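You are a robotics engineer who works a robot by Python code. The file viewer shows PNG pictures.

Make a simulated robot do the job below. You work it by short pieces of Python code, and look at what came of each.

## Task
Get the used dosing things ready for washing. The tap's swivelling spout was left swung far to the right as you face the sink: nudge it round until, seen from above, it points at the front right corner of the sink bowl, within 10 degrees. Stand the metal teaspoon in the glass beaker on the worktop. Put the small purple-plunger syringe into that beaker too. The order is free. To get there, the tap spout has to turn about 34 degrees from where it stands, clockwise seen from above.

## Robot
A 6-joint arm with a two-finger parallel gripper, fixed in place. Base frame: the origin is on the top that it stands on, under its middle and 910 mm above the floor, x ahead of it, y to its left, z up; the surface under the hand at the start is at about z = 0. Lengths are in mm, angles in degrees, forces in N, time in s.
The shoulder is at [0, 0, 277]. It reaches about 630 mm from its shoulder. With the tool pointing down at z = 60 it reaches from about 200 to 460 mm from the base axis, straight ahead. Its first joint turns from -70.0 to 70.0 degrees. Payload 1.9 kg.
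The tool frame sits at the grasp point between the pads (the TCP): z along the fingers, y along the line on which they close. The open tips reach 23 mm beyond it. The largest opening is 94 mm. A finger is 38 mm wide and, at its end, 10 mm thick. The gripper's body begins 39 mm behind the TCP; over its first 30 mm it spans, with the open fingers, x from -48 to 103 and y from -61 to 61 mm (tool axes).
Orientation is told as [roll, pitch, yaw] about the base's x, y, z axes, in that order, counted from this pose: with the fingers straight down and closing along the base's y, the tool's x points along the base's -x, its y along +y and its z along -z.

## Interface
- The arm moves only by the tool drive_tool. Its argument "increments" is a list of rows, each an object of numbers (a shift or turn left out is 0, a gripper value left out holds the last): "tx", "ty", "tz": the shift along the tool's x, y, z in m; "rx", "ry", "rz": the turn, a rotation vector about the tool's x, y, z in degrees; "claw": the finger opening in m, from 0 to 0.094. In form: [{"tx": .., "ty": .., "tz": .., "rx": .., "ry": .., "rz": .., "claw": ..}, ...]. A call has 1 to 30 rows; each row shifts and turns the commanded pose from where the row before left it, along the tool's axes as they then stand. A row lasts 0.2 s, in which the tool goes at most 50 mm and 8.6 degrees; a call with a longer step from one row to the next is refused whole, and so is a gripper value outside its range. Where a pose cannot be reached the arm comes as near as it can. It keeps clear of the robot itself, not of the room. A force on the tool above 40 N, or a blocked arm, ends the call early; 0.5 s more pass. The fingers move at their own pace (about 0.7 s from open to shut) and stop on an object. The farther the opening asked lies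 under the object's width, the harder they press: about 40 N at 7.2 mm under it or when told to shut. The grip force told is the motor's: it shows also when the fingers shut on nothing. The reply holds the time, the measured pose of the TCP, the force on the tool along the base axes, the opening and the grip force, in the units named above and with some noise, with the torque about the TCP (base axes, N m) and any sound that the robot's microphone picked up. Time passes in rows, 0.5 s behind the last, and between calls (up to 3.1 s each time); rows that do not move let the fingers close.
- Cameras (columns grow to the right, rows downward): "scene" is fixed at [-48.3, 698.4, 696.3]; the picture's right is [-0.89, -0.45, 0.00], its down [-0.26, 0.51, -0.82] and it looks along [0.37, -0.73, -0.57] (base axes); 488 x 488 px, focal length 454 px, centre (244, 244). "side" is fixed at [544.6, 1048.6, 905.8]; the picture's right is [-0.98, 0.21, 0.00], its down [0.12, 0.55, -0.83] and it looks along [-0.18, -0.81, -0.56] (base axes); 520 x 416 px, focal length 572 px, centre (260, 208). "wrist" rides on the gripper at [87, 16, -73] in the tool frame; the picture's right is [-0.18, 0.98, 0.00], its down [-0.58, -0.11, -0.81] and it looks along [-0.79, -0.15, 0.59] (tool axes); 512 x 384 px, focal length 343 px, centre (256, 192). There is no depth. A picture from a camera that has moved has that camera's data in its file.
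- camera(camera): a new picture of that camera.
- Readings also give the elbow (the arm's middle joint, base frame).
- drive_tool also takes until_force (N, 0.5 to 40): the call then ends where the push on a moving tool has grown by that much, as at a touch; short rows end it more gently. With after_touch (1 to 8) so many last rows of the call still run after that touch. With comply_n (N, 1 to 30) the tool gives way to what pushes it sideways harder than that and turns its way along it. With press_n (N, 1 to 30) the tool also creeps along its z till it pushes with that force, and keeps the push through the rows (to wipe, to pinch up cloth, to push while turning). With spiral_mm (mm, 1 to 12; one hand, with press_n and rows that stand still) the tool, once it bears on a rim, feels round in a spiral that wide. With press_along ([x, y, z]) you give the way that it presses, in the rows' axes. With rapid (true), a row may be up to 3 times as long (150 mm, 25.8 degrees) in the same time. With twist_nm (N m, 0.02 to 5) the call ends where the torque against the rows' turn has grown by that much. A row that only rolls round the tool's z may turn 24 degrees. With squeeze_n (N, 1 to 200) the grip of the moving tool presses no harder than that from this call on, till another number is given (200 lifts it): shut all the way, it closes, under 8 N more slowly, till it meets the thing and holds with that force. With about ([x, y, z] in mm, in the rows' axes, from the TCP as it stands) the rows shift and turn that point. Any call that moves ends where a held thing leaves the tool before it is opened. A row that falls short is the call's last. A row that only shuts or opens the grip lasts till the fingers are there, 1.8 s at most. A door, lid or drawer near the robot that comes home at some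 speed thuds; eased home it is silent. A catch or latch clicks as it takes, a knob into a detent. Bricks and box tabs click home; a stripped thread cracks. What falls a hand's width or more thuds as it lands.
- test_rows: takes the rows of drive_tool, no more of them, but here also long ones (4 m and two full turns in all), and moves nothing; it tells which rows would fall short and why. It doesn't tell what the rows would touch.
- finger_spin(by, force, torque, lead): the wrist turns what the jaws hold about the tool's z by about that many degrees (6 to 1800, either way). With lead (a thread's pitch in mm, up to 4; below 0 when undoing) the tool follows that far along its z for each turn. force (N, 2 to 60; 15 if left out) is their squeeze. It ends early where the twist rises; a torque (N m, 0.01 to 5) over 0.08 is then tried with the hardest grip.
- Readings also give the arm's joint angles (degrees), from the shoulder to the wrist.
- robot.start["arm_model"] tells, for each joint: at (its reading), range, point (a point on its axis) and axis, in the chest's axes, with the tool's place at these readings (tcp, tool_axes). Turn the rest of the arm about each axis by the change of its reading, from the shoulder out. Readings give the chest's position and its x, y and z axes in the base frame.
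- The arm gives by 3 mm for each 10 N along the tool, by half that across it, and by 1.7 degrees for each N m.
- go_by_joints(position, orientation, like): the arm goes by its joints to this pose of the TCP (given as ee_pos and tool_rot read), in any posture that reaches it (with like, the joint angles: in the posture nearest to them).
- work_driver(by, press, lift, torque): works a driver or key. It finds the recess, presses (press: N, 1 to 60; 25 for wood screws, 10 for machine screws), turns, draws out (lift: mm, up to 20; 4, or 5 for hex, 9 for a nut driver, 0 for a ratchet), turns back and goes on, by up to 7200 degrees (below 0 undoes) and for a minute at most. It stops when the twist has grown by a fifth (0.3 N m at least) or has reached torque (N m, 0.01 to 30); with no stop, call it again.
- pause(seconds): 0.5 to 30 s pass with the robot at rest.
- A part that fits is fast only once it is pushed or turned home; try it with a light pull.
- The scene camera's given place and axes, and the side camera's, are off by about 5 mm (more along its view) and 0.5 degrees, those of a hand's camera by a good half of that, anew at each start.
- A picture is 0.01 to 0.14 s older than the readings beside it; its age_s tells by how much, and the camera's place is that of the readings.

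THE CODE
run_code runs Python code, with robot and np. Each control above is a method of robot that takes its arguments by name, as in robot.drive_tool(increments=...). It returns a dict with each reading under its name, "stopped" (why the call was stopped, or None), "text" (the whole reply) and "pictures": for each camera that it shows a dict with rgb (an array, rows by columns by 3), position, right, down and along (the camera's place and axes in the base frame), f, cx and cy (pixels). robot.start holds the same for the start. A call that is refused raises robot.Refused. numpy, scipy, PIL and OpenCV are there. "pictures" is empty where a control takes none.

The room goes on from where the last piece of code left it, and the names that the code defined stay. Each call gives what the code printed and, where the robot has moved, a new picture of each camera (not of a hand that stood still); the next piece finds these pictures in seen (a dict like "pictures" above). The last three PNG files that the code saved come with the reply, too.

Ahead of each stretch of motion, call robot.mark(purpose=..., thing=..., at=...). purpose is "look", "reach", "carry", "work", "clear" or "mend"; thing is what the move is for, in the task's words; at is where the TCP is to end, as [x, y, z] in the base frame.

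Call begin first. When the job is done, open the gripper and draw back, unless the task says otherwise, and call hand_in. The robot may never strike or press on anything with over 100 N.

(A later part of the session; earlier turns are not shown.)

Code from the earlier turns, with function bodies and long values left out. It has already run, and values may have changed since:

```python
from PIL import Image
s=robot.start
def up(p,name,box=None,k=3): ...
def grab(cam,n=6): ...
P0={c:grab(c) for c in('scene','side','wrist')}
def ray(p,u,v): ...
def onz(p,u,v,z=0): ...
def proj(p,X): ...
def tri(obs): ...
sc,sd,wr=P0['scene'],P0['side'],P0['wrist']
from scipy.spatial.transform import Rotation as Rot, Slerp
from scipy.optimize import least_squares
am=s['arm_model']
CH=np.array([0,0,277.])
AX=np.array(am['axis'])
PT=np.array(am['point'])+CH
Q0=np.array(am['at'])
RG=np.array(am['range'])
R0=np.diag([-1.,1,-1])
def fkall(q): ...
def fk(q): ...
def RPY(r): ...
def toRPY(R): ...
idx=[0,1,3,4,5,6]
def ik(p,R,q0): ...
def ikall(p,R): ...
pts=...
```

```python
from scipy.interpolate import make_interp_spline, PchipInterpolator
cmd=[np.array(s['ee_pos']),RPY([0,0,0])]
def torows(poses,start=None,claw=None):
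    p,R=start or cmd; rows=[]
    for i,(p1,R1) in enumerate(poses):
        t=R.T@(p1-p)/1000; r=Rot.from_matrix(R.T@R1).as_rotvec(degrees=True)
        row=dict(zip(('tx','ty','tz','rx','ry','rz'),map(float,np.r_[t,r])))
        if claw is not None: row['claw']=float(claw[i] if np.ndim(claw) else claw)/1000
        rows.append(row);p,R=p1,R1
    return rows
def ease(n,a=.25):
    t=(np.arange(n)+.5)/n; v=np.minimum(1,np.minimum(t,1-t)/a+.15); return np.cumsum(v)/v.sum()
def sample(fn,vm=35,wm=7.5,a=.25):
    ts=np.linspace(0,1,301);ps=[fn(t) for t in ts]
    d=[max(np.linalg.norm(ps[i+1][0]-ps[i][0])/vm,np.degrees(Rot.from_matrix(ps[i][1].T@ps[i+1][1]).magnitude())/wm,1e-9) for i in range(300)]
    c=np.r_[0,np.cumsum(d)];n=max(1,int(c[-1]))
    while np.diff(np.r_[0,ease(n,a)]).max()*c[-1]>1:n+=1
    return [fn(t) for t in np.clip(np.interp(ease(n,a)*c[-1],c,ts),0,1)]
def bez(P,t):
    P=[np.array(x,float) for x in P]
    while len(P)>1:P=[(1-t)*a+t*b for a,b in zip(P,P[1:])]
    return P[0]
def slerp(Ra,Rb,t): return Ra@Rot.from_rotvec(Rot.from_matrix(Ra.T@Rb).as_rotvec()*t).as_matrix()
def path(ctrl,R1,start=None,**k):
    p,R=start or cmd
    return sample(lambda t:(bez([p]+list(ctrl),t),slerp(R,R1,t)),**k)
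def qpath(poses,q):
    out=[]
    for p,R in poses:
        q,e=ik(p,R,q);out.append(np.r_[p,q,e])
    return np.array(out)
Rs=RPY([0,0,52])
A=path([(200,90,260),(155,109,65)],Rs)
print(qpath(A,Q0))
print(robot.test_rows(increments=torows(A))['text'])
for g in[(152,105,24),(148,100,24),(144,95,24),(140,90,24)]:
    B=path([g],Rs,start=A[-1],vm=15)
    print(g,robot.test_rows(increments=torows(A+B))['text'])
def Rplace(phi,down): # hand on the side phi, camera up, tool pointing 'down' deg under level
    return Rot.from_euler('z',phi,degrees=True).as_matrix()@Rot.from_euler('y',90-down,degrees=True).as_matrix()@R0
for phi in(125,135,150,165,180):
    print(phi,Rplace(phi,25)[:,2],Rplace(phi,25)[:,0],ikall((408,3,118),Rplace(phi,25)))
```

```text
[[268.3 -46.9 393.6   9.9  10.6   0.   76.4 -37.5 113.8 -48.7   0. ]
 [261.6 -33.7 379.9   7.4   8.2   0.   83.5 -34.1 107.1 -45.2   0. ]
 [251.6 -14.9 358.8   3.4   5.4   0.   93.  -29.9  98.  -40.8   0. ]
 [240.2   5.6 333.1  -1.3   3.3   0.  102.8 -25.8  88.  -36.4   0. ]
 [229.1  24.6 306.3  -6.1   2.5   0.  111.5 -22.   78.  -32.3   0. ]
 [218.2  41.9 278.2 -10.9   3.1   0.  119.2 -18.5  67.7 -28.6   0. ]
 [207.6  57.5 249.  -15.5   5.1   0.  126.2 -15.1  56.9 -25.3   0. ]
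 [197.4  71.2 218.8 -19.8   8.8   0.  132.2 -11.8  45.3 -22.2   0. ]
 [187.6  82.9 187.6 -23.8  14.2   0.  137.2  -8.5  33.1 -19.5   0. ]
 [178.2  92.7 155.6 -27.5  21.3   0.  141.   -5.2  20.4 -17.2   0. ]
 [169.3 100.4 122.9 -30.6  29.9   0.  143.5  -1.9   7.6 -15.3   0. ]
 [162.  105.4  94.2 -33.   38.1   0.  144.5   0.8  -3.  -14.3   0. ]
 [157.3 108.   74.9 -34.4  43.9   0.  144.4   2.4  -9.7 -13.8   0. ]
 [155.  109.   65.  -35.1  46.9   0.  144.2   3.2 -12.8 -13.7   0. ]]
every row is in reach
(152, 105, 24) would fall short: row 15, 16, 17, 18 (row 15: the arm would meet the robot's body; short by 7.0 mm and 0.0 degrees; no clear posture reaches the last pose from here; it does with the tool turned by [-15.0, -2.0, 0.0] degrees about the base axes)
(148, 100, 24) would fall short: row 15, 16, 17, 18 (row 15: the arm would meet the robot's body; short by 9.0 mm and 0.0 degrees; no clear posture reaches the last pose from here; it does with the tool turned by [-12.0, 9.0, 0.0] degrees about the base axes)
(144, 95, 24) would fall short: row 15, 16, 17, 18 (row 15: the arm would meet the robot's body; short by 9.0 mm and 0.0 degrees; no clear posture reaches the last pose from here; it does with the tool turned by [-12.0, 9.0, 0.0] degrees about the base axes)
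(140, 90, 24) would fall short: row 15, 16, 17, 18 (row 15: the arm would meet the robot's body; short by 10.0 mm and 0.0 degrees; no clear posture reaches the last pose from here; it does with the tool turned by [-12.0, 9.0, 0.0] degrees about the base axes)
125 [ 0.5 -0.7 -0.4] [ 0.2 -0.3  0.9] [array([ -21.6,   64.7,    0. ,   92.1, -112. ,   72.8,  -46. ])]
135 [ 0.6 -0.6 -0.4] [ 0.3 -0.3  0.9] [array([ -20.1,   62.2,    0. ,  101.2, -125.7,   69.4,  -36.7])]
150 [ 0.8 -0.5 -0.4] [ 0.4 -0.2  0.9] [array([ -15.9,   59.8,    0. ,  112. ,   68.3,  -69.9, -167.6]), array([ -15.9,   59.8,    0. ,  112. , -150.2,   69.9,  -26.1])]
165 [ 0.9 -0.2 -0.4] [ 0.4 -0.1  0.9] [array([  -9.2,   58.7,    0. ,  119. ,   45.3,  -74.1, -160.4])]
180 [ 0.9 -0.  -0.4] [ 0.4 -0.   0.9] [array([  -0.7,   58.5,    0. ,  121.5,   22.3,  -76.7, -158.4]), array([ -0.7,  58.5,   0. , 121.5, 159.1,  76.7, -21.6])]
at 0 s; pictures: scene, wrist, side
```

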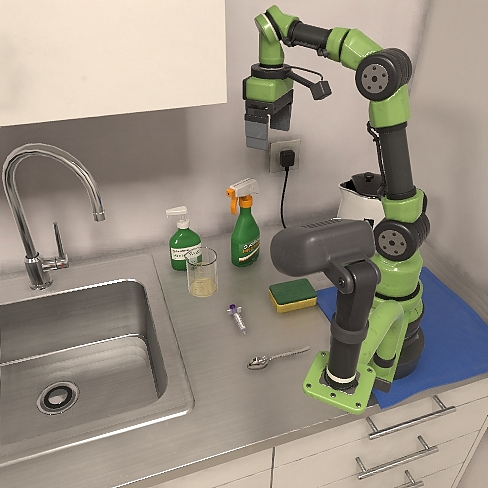

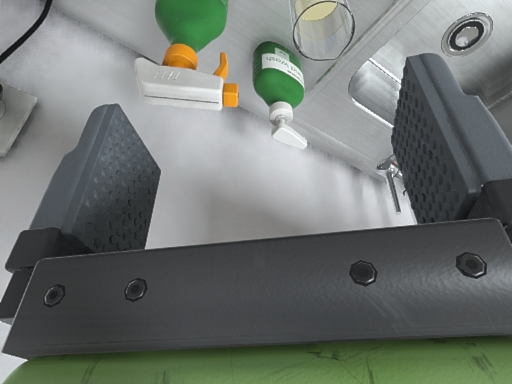

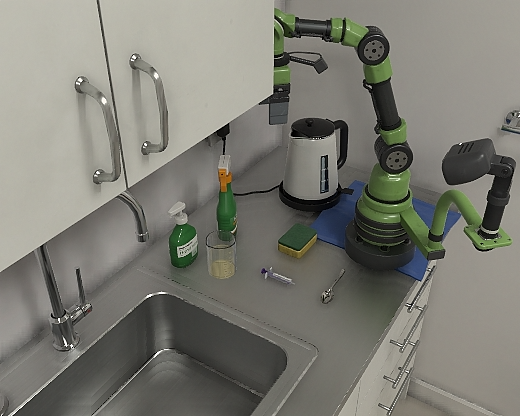

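```python
e=np.array([np.cos(np.radians(52)),np.sin(np.radians(52)),0]);H=np.array([121,63,24.])
for yaw in(52,-128,-131):
  for d in(25,35,45,55,65,75):
    g=H+e*d;R=RPY([0,0,yaw]);pre=H+e*max(d,56)+[0,0,41]
    A=path([pre+[45,-10,200],pre],R);B=path([g],R,start=A[-1],vm=15)
    print(yaw,d,g,len(A),robot.test_rows(increments=torows((A+B)[-30:]))['text'][:130])
print(qpath(A+B,Q0))
for k,(a,b) in {'handle end':((1119,936),(1190,433)),'neck':((795,1033),(1087,592)),'bowl tip':((616,1092),(1034,706)),'bowl c':((703,1066),(1058,657))}.items():
    a=(170+a[0]/8,230+a[1]/8);b=(195+b[0]/8,215+b[1]/8)
    print(k,*tri([(sc,*a),(sd,*b)]))
up(sc,'a.png',(240,335,320,380),16)
```

```text
52 25 [136.4  82.7  24. ] 14 would fall short: row 15, 16, 17, 18, 19 (row 15: the arm would meet the robot's body; short by 7.0 mm and 0.0 degrees; no clear p
52 35 [142.5  90.6  24. ] 14 would fall short: row 15, 16, 17, 18 (row 15: the arm would meet the robot's body; short by 10.0 mm and 0.0 degrees; no clear post
52 45 [148.7  98.5  24. ] 14 would fall short: row 15, 16, 17, 18 (row 15: the arm would meet the robot's body; short by 9.0 mm and 0.0 degrees; no clear postu
52 55 [154.9 106.3  24. ] 14 would fall short: row 15, 16, 17, 18 (row 15: the arm would meet the robot's body; short by 8.0 mm and 0.0 degrees; no clear postu
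52 65 [161.  114.2  24. ] 15 every row is in reach
52 75 [167.2 122.1  24. ] 15 every row is in reach
-128 25 [136.4  82.7  24. ] 21 would fall short: row 25 (row 25: joint 3 at its end (1 is at the shoulder); short by 13.0 mm and 0.0 degrees; no clear posture re
-128 35 [142.5  90.6  24. ] 21 every row is in reach
-128 45 [148.7  98.5  24. ] 21 every row is in reach
-128 55 [154.9 106.3  24. ] 21 every row is in reach
-128 65 [161.  114.2  24. ] 21 every row is in reach
-128 75 [167.2 122.1  24. ] 21 every row is in reach
-131 25 [136.4  82.7  24. ] 22 would fall short: row 26 (row 26: joint 3, 6 at its end (1 is at the shoulder); short by 13.0 mm and 0.0 degrees; no clear posture
-131 35 [142.5  90.6  24. ] 22 every row is in reach
-131 45 [148.7  98.5  24. ] 22 every row is in reach
-131 55 [154.9 106.3  24. ] 22 every row is in reach
-131 65 [161.  114.2  24. ] 22 every row is in reach
-131 75 [167.2 122.1  24. ] 22 every row is in reach
[[270.1 -49.3 396.7  10.4  11.3   0.   74.5 -38.4 115.4 -47.    0. ]
 [267.3 -41.7 390.3   8.9  10.1   0.   78.1 -36.6 112.1 -40.7   0. ]
 [263.4 -31.2 381.    6.8   8.5   0.   82.7 -34.4 107.7 -31.9   0. ]
 [258.3 -18.  368.7   4.    6.9   0.   88.3 -31.8 102.3 -20.9   0. ]
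 [252.2  -2.5 353.2   0.6   5.4   0.   94.5 -29.   95.9  -7.7   0. ]
 [245.9  12.5 336.8  -2.9   4.4   0.  100.4 -26.4  89.6   5.7   0. ]
 [239.7  26.5 320.   -6.3   4.    0.  105.7 -24.   83.3  18.8   0. ]
 [233.6  39.6 302.8  -9.6   4.1   0.  110.6 -21.7  77.1  31.6   0. ]
 [227.6  51.8 285.2 -12.8   4.7   0.  115.1 -19.6  70.8  44.2   0. ]
 [221.6  62.9 267.2 -15.8   5.9   0.  119.2 -17.5  64.3  56.6   0. ]
 [215.8  73.2 248.8 -18.7   7.6   0.  123.  -15.4  57.7  68.8   0. ]
 [210.1  82.4 230.  -21.4   9.9   0.  126.4 -13.4  50.9  80.8   0. ]
 [204.4  90.7 210.9 -23.9  12.7   0.  129.5 -11.4  43.9  92.6   0. ]
 [198.8  98.1 191.3 -26.3  16.1   0.  132.3  -9.4  36.7 104.1   0. ]
 [193.4 104.5 171.3 -28.4  20.    0.  134.6  -7.5  29.4 115.5   0. ]
 [188.  109.9 151.  -30.3  24.4   0.  136.6  -5.6  22.  126.6   0. ]
 [182.7 114.4 130.2 -32.1  29.4   0.  138.   -3.7  14.5 137.5   0. ]
 [177.6 117.8 109.7 -33.6  34.6   0.  139.   -1.9   7.4 147.8   0. ]
 [173.6 119.9  92.8 -34.7  39.1   0.  139.4  -0.6   1.7 156.2   0. ]
 [170.5 121.2  79.6 -35.4  42.7   0.  139.5   0.7  -2.5 162.1   0. ]
 [168.4 121.8  70.3 -35.9  45.2   0.  139.4   1.4  -5.4 166.5   0. ]
 [167.2 122.1  65.  -36.2  46.7   0.  139.4   1.8  -7.  168.9   0. ]
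 [167.2 122.1  56.9 -36.2  49.    0.  138.8   2.3  -9.  169.4   0. ]
 [167.2 122.1  44.5 -36.2  52.4   0.  137.8   3.  -11.8 170.1   0. ]
 [167.2 122.1  32.1 -36.2  55.7   0.  136.7   3.6 -14.3 170.7   0. ]
 [167.2 122.1  24.  -36.2  57.8   0.  135.8   4.  -15.8 171.1   0. ]]
handle end [122.   65.9   5.6] [3.6 3.6]
neck [178.9 139.6  17. ] [4.7 4.7]
bowl tip [208.  178.9  18.2] [2.6 2.6]
bowl c [194.3 159.3  15.1] [3.2 3.2]
at 0 s; pictures: scene, wrist, side, a.png
```

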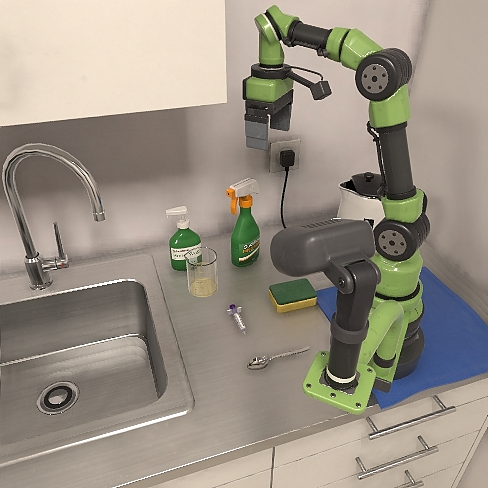

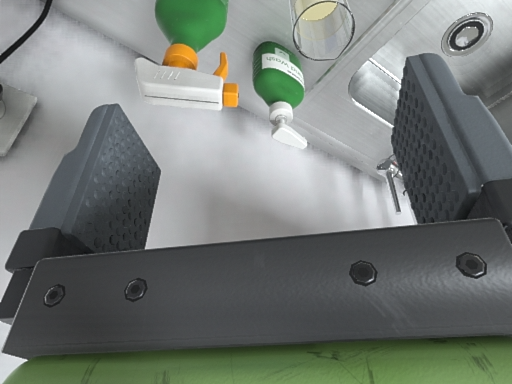

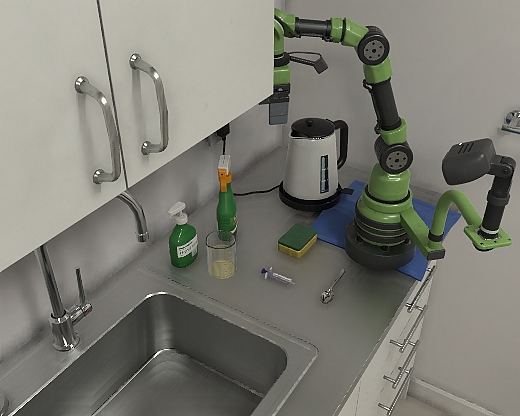

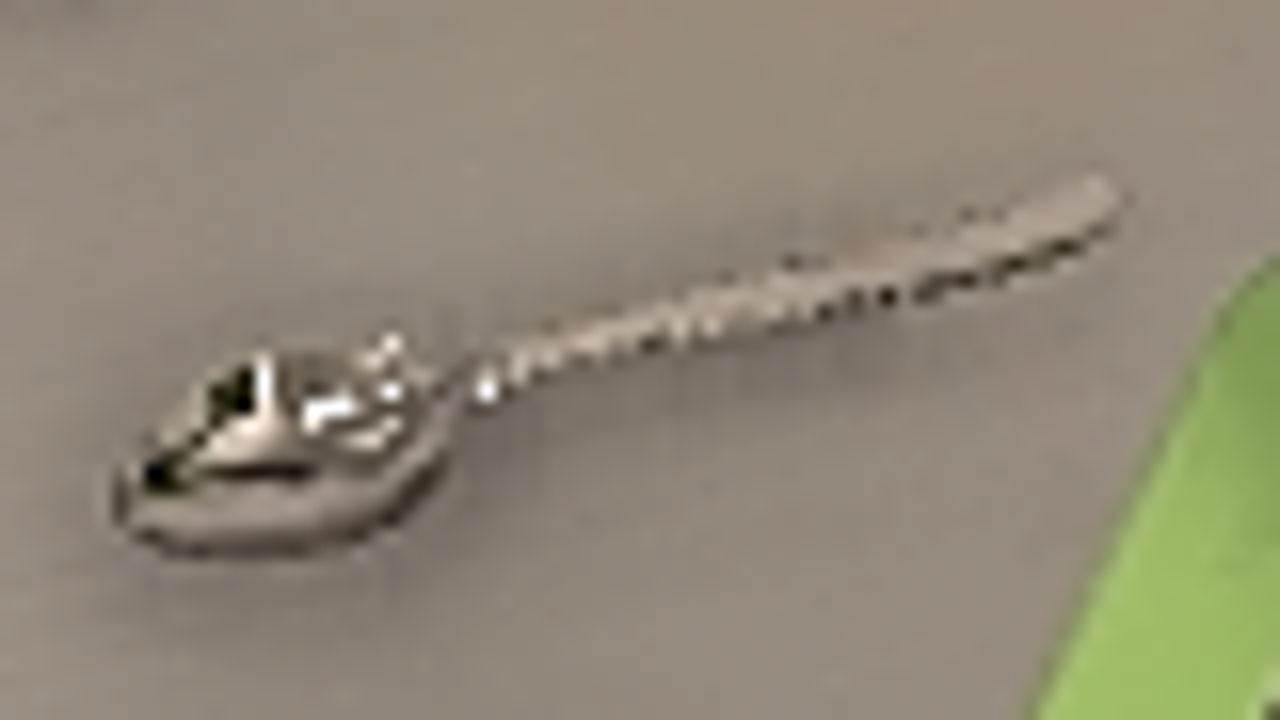

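```python
U=np.array([1,1,0])/2**.5;V=np.array([1,-1,0])/2**.5
BK=np.array([408,2,0.])
def cyl(X,c,r,h):
    a=np.linalg.norm(X[:,:2]-np.array(c)[:2],axis=1)-r;b=X[:,2]-h
    return np.hypot(np.maximum(a,0),np.maximum(b,0))+np.minimum(np.maximum(a,b),0)
def cab(X):
    Y=X-[303,62,468];d=np.stack([-Y@U,-Y@V,-Y[:,2]],1)
    return np.linalg.norm(np.maximum(d,0),axis=1)+np.minimum(d.max(1),0)
BR,BH=34.,96.
def beak(X):
    a=np.abs(np.linalg.norm(X[:,:2]-BK[:2],axis=1)-BR);return np.hypot(a,np.maximum(X[:,2]-BH+1,0))-1
OB={'cab':cab,'beaker':beak,'soap':lambda X:np.minimum(cyl(X,(492,-55),42,120),cyl(X,(503,-44),25,172)),'spray':lambda X:np.minimum(cyl(X,(370,-140),48,228),cyl(X,(384,-100),18,228)),
'kettle':lambda X:cyl(X,(123,-267),95,245),'sponge':lambda X:cyl(X,(207,-52),55,32),'head':lambda X:cyl(X,(30,380),110,520),'table':lambda X:X[:,2]}
def box(x,y,z,st=5):
    g=np.array(np.meshgrid(*[np.linspace(a,b,max(2,int(abs(b-a)/st)+1)) for a,b in(x,y,z)])).reshape(3,-1).T;return g
def handpts(gap):
    h=gap/2;L=[box((-24,24),(-61,61),(-58,-39)),box((-48,28),(-61,61),(-92,-56),8),box((70,106),(0,36),(-98,-62),8)]
    for sg in(1,-1):L+=[box((-19,19),(sg*h,sg*(h+10)),(3,23),2),box((-19,19),(sg*h,sg*(h+14)),(-39,3),2)]
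    return np.vstack(L)
def armsph(q):
    F=fkall(q);S=CH;E=F[1][0]@PT[3]+F[1][1];G=F[3][0]@PT[4]+F[3][1];W=F[3][0]@PT[5]+F[3][1];p,R=fk(q)
    L=[(E,58),(W,48),(p-R[:,2]*110,38)]+[(S+(E-S)*t,40) for t in np.linspace(.3,1,5)]+[(E+(G-E)*t,45) for t in(.5,1)]+[(G+(W-G)*t,36) for t in np.linspace(0,1,6)]
    return np.array([l[0] for l in L]),np.array([l[1] for l in L])
def clear(poses,q,gap):
    res={}
    for i,(p,R) in enumerate(poses):
        q,e=ik(p,R,q);X=handpts(gap[i] if np.ndim(gap) else gap)@R.T+p;C,r=armsph(q)
        for k,f in OB.items():
            d=min(f(X).min(),(f(C)-r).min())
            if k not in res or d<res[k][0]:res[k]=(round(float(d),1),i)
    return res
Rs=RPY([0,0,-128])
A=path([(215,-20,340),(168,116,210),(155,107,68)],Rs)
print(qpath(A,Q0));print(clear(A,Q0,60));print(robot.test_rows(increments=torows(A))['text'])
```

```text
[[269.3 -52.2 397.7  11.   11.3   0.   74.3 -38.6 115.9 -47.8   0. ]
 [265.  -49.2 392.8  10.5   9.9   0.   77.5 -37.1 113.1 -42.6   0. ]
 [259.  -44.4 385.4   9.7   8.1   0.   82.1 -35.2 109.3 -35.2   0. ]
 [251.2 -37.1 375.    8.4   5.8   0.   87.9 -32.8 104.3 -25.4   0. ]
 [242.  -26.8 361.    6.3   3.4   0.   94.8 -30.   98.3 -13.2   0. ]
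 [233.  -15.4 345.9   3.8   1.4   0.  101.4 -27.5  92.2  -0.7   0. ]
 [224.4  -3.1 329.6   0.8  -0.1   0.  107.7 -25.   86.   12.2   0. ]
 [216.1   9.8 312.3  -2.6  -0.9   0.  113.6 -22.6  79.6  25.4   0. ]
 [208.1  23.  294.   -6.3  -1.1   0.  119.3 -20.2  72.8  38.9   0. ]
 [200.6  36.2 274.7 -10.2  -0.5   0.  124.5 -17.9  65.6  52.6   0. ]
 [193.5  49.1 254.6 -14.2   1.1   0.  129.2 -15.5  58.   66.4   0. ]
 [186.8  61.4 233.7 -18.2   3.7   0.  133.4 -13.1  49.9  80.2   0. ]
 [180.6  72.8 212.1 -22.    7.3   0.  137.  -10.7  41.4  93.8   0. ]
 [175.   83.1 189.9 -25.4  11.9   0.  140.   -8.3  32.5 107.1   0. ]
 [169.8  92.  167.  -28.4  17.4   0.  142.4  -5.9  23.4 119.9   0. ]
 [165.3  99.1 143.6 -31.   23.6   0.  144.   -3.6  14.2 132.2   0. ]
 [161.3 104.2 119.8 -32.9  30.5   0.  145.   -1.4   5.3 143.8   0. ]
 [158.5 106.7 100.1 -34.   36.3   0.  145.2   0.6  -1.8 152.6   0. ]
 [156.7 107.4  84.8 -34.5  40.9   0.  145.1   1.8  -7.  159.1   0. ]
 [155.6 107.3  74.  -34.6  44.2   0.  144.9   2.7 -10.5 163.4   0. ]
 [155.  107.   68.  -34.6  46.    0.  144.8   3.1 -12.4 165.7   0. ]]
{'cab': (27.3, 0), 'beaker': (174.3, 20), 'soap': (257.4, 10), 'spray': (145.9, 4), 'kettle': (156.6, 6), 'sponge': (69.9, 20), 'head': (123.2, 20), 'table': (45.0, 20)}
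every row is in reach
at 0 s; pictures: scene, wrist, side
```

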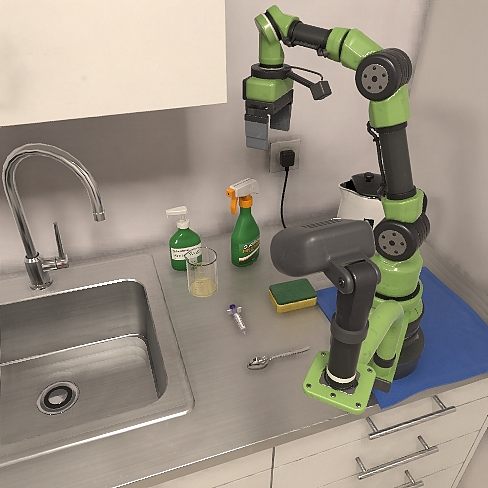

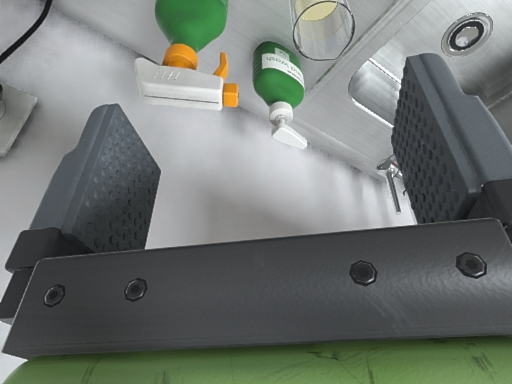

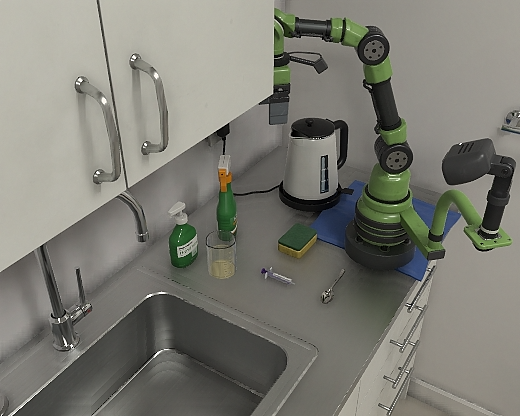

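```python
last=s
def go(poses,claw=None,**k):
    global last
    last=robot.drive_tool(increments=torows(poses,claw=claw),**k)
    cmd[:]=[poses[-1][0].copy(),poses[-1][1].copy()]
    if last['stopped']: cmd[:]=[np.array(last['ee_pos']),RPY(last['tool_rot'])]
    print(last['text']);print('cmd',cmd[0],toRPY(cmd[1]));return last
A=path([(215,-20,340),(168,116,210),(153,105,60)],Rs)
t=robot.test_rows(increments=torows(A))['text'];print(t)
assert 'every row' in t
robot.mark(purpose='reach',thing='metal teaspoon',at=[145,94,25])
go(A,claw=32)
P1={c:grab(c,4) for c in('scene','side','wrist')};L1=last
up(P1['wrist'],'a.png');up(P1['side'],'b.png',(230,130,430,330),6)
```

```text
every row is in reach
time: 4.8
ee_pos: [152.2, 104.6, 60.0]
tool_rot: [0.0, -0.2, -128.1]
wrist_force: [0.6, -0.4, -0.2]
torque: [0.0, 0.0, 0.02]
finger_gap: 31.8
grip_force: 0.0
joint angles: [-34.6, 48.7, 0.0, 145.1, 4.5, -15.7, 166.2]
elbow: [171.4, 119.3, 427.5]
joints allow a turn about the tool's z of: [0.0, -150.0]
chest position: [-0.4, 0.1, 277.3]
chest axes: [[1.0, 0.0, 0.0], [0.0, 1.0, 0.0], [0.0, 0.0, 1.0]]
cmd [153. 105.  60.] [   0.    0. -128.]
at 5 s; pictures: scene, wrist, side, a.png, b.png
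```

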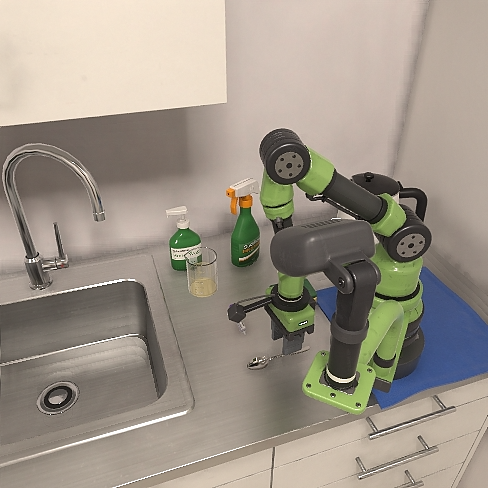

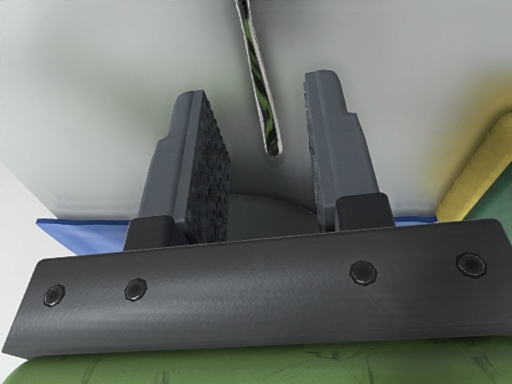

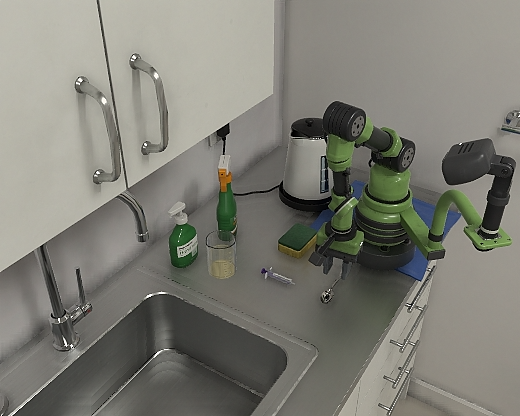

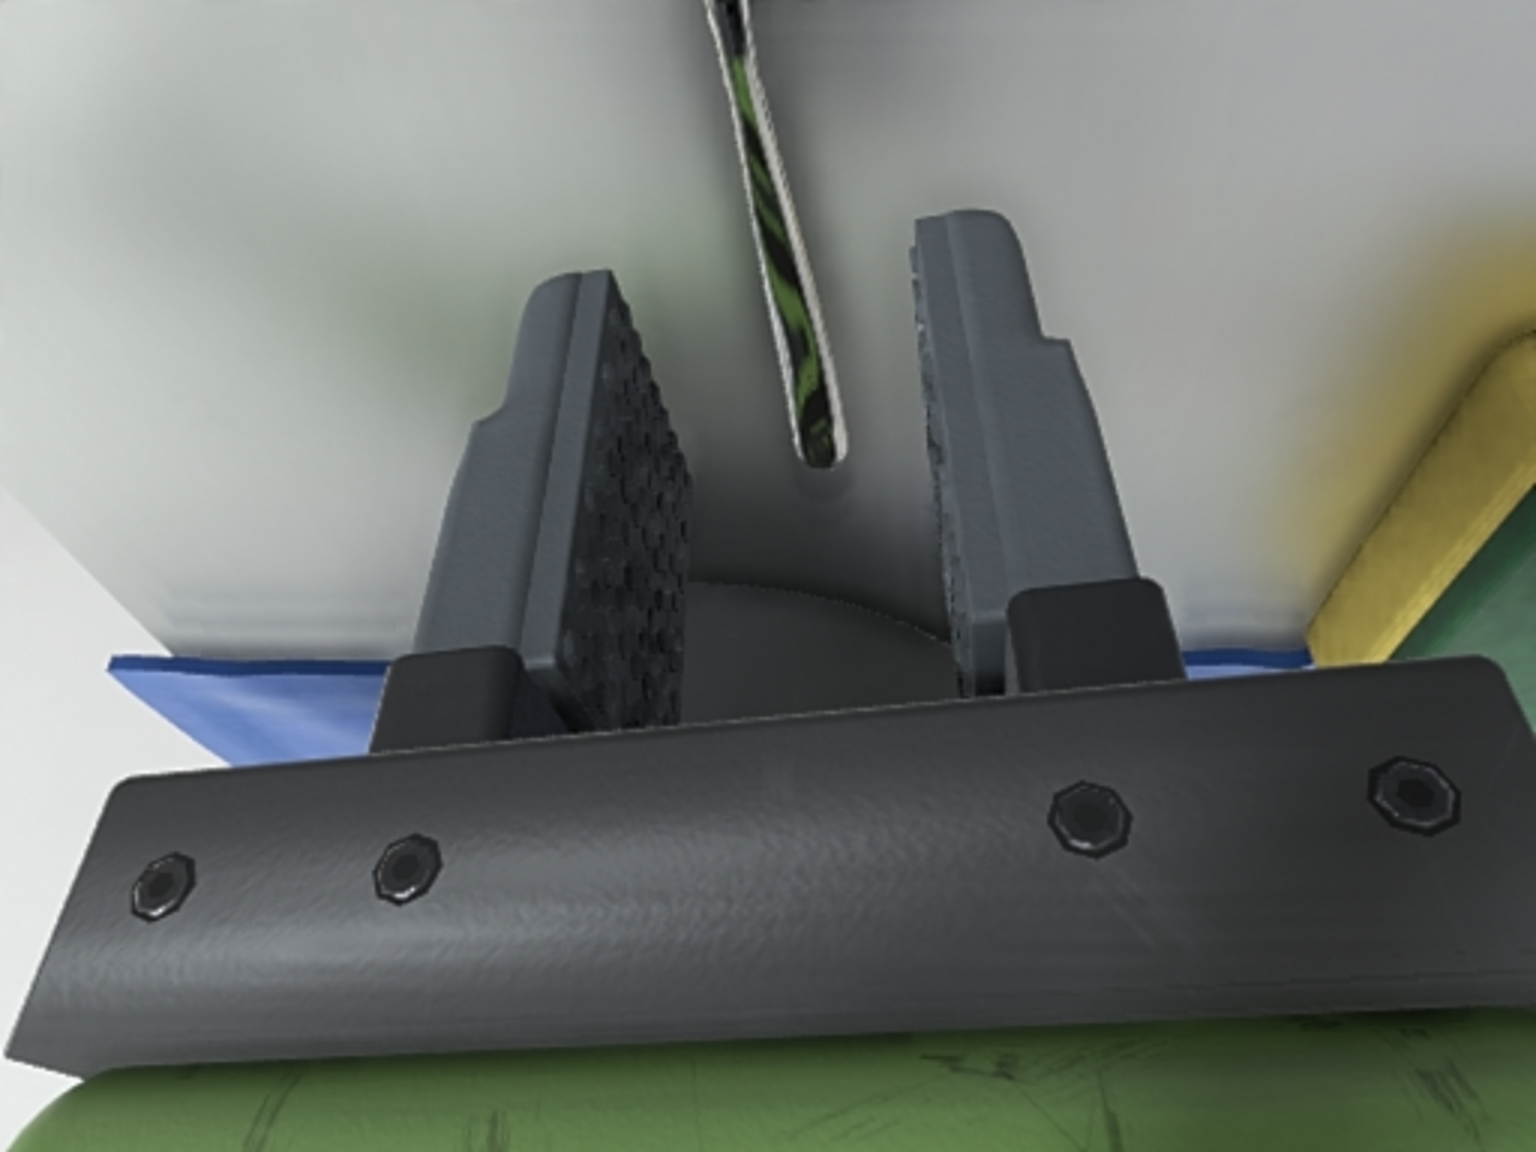

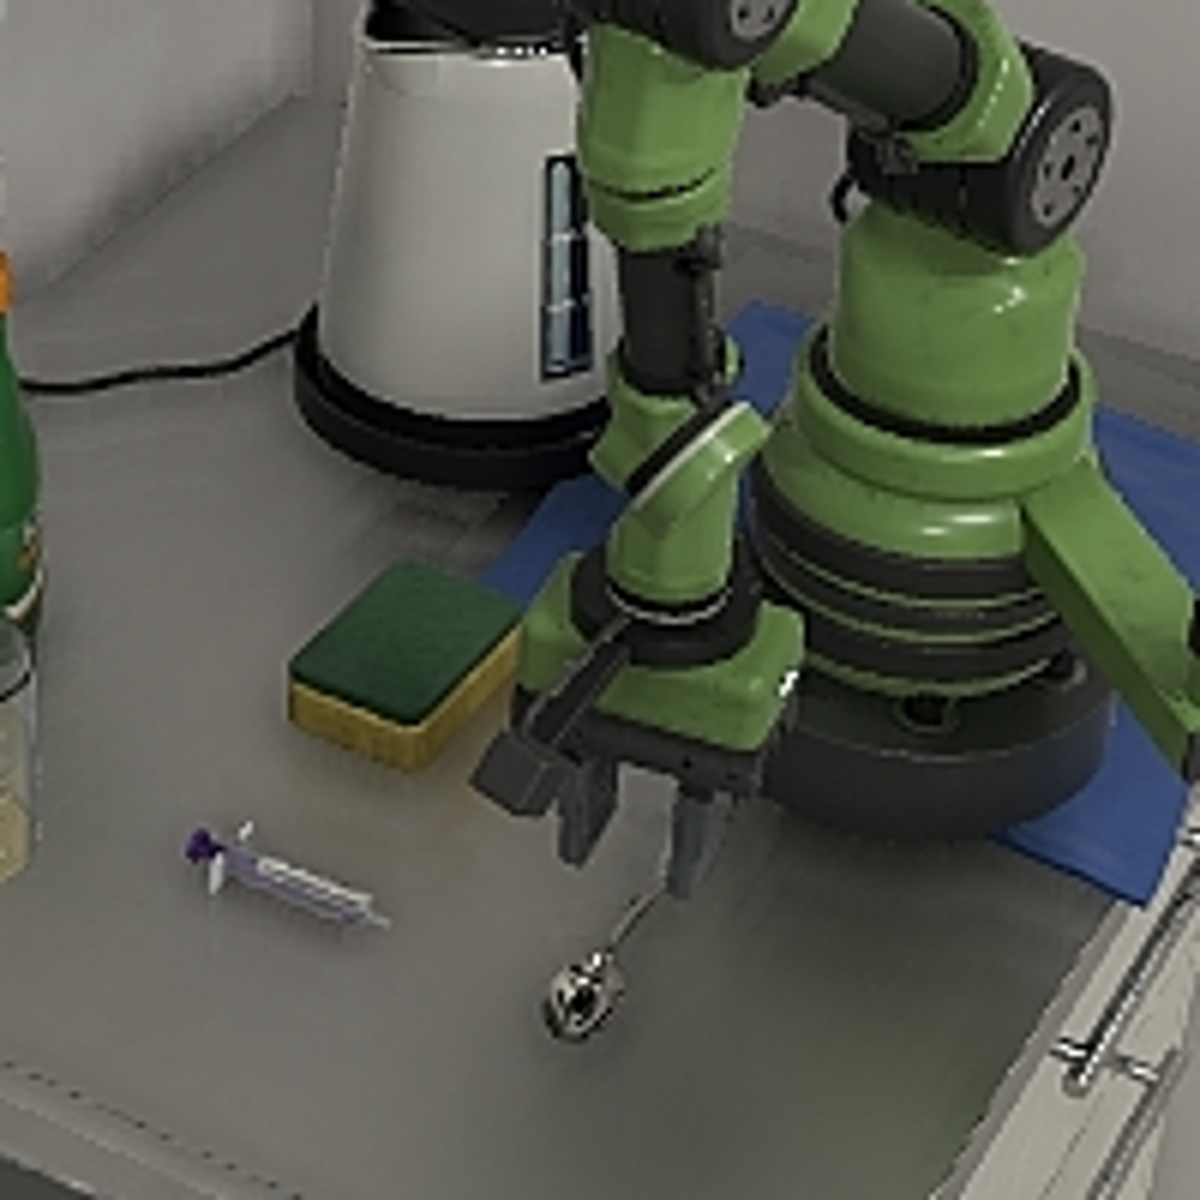

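```python
def intool(p,L):
    R=RPY(L['tool_rot']);q=dict(p);q['position']=R.T@(p['position']-np.array(L['ee_pos']))
    for k in('right','down','along'):q[k]=R.T@p[k]
    return q
wt=intool(P1['wrist'],L1);print(wt['position'],intool(wr,s)['position'])
FC=[((19,-15.9,23),(611,268)),((19,15.9,23),(915,218)),((-19,-15.9,23),(693,482)),((19,-46.9,23),(355,311)),((19,46.9,23),(1220,170)),((-19,-46.9,23),(483,513)),((-19,46.9,23),(1172,422))]
for X,uv in FC:print(X,uv,proj(wt,X)*3,onz(wt,uv[0]/3,uv[1]/3,23))
def adj(p,x):
    q=dict(p);R=Rot.from_rotvec(np.radians(x[3:6])).as_matrix();q['position']=p['position']+x[:3]
    for k in('right','down','along'):q[k]=R@p[k]
    return q
r=least_squares(lambda x:np.r_[np.concatenate([(proj(adj(wt,x),X)-np.array(uv)/3)/1 for X,uv in FC]),x[:3]/3,x[3:]/.3],np.zeros(6));XW=r.x;print(np.round(r.x,2).tolist(),r.fun)
def wfix(p,L):
    R=RPY(L['tool_rot']);return adj(p,np.r_[R@XW[:3],R@XW[3:]])
w1=wfix(P1['wrist'],L1)
print(onz(w1,822/3,468/3,2),onz(w1,728/3,0,11),onz(w1,779/3,250/3,7),onz(w1,768/3,330/3,5)-onz(w1,826/3,322/3,5))
```

```text
[ 87.6  16.  -73.4] [ 86.6  15.9 -73.6]
(19, -15.9, 23) (611, 268) [602.3 274.3] [ 19.6 -14.7  23. ]
(19, 15.9, 23) (915, 218) [883.4 229.4] [19.8 19.4 23. ]
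(-19, -15.9, 23) (693, 482) [685.5 492. ] [-17.1 -14.3  23. ]
(19, -46.9, 23) (355, 311) [349.3 314.7] [ 19.4 -46.   23. ]
(19, 46.9, 23) (1220, 170) [1181.2  181.9] [19.7 50.7 23. ]
(-19, -46.9, 23) (483, 513) [480.4 517.7] [-18.1 -46.1  23. ]
(-19, 46.9, 23) (1172, 422) [1143.   434.6] [-17.3  50.4  23. ]
[-1.99, -2.94, 3.1, -0.12, -0.51, -0.05] [ 1.5 -1.3 -2.3 -0.4  1.8  2.2 -0.7 -1.5 -0.4 -1.1  1.4  0.8 -0.6  2.3 -0.7 -1.   1.  -0.4 -1.7 -0.2]
[114.6  61.2   2. ] [171.2 130.4  11. ] [148.1 102.    7. ] [-7.1  5.7 -0. ]
at 5 s; pictures: none, as the robot has not moved
```

```python
r=least_squares(lambda x:np.r_[np.concatenate([(proj(adj(wt,x),np.array(X)+[np.sign(X[0])*x[7],np.sign(X[1])*x[6],0])-np.array(uv)/3)/.7 for X,uv in FC]),x[:3]/3,x[3:6]/.3,x[6:]/1.5],np.zeros(8));XW=r.x[:6];print(np.round(r.x,2).tolist(),r.fun)
w1=wfix(P1['wrist'],L1)
h0=onz(w1,822/3,468/3,2);h1=onz(w1,728/3,0,11);e=(h1-h0)*[1,1,0];e/=np.linalg.norm(e);ang=np.degrees(np.arctan2(e[1],e[0]));print(h0,h1,ang)
g=h0+e*42;g[2]=24.5;Rs=RPY([0,0,ang-180]);print(g)
B=path([g+[2,2,12],g],Rs,vm=14)
t=robot.test_rows(increments=torows(B))['text'];print(t)
assert 'every row' in t
robot.mark(purpose='reach',thing='metal teaspoon',at=g.tolist())
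go(B,claw=24,until_force=5)
if not last['stopped']:
    go([tuple(cmd)],claw=0,squeeze_n=30)
```

```text
[-1.58, -2.6, 0.76, -0.13, -0.07, 0.06, 0.96, -0.55] [ 0.2  0.1 -0.1  0.4 -0.4  1.  -0.1 -0.4 -0.4 -0.3  0.3 -0.9  0.6  0.1 -0.5 -0.9  0.3 -0.4 -0.2  0.2  0.6 -0.4]
[114.6  61.3   2. ] [171.5 130.7  11. ] 50.657117362499115
[141.2  93.8  24.5]
every row is in reach
time: 6.9
ee_pos: [139.9, 92.9, 24.8]
tool_rot: [0.2, -0.3, -129.1]
wrist_force: [0.7, -0.8, 0.0]
torque: [0.03, -0.01, -0.01]
finger_gap: 24.0
grip_force: 0.0
joint angles: [-33.3, 60.2, 0.0, 145.7, 7.8, -29.9, 169.8]
elbow: [195.6, 130.4, 383.3]
joints allow a turn about the tool's z of: [0.0, -140.0]
chest position: [-0.4, 0.1, 277.3]
chest axes: [[1.0, 0.0, 0.0], [0.0, 1.0, 0.0], [0.0, 0.0, 1.0]]
cmd [141.2  93.8  24.5] [   0.     0.  -129.3]
time: 7.9
ee_pos: [140.0, 92.9, 24.6]
tool_rot: [0.2, -0.2, -129.1]
wrist_force: [0.2, -0.3, 0.1]
mean force: [-0.04, -0.15, -0.06]
torque: [0.02, 0.02, 0.0]
finger_gap: 7.3
grip_force: 30.5
joint angles: [-33.3, 60.2, 0.0, 145.7, 7.9, -29.9, 169.8]
elbow: [195.6, 130.4, 383.3]
joints allow a turn about the tool's z of: [0.0, -140.0]
chest position: [-0.4, 0.1, 277.3]
chest axes: [[1.0, 0.0, 0.0], [0.0, 1.0, 0.0], [0.0, 0.0, 1.0]]
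cmd [141.2  93.8  24.5] [   0.     0.  -129.3]
at 8 s; pictures: scene, wrist, side
```

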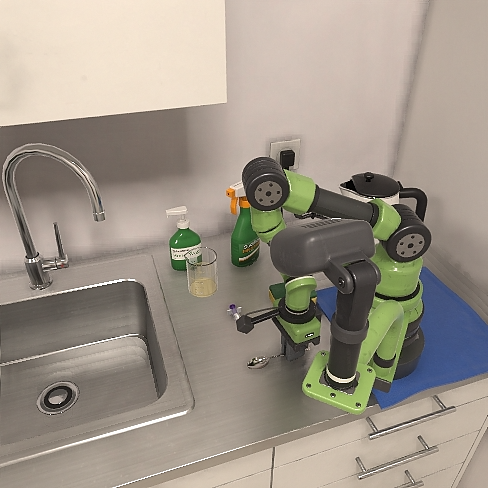

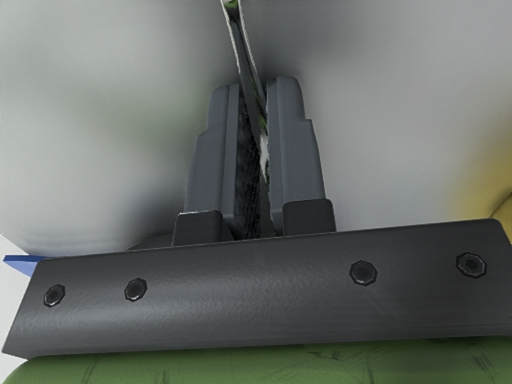

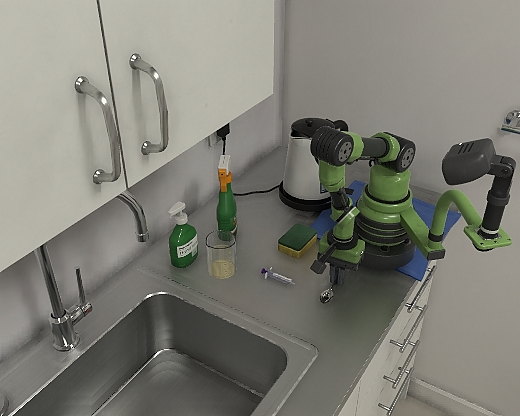

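```python
P2={c:grab(c,4) for c in('scene','side','wrist')};L2=last
up(P2['scene'],'a.png',(220,150,440,380),6);up(P2['side'],'b.png',(295,110,435,315),6)
im=Image.new('RGB',(1400,980))
for i,(p,b) in enumerate([(sc,(177,237,227,307)),(sd,(196,220,246,290))]):
    im.paste(Image.fromarray(p['rgb'].astype(np.uint8)).crop(b).resize((700,980),Image.BICUBIC),(700*i,0))
im.save('c.png')
```

```text
at 8 s; pictures: a.png, b.png, c.png
```

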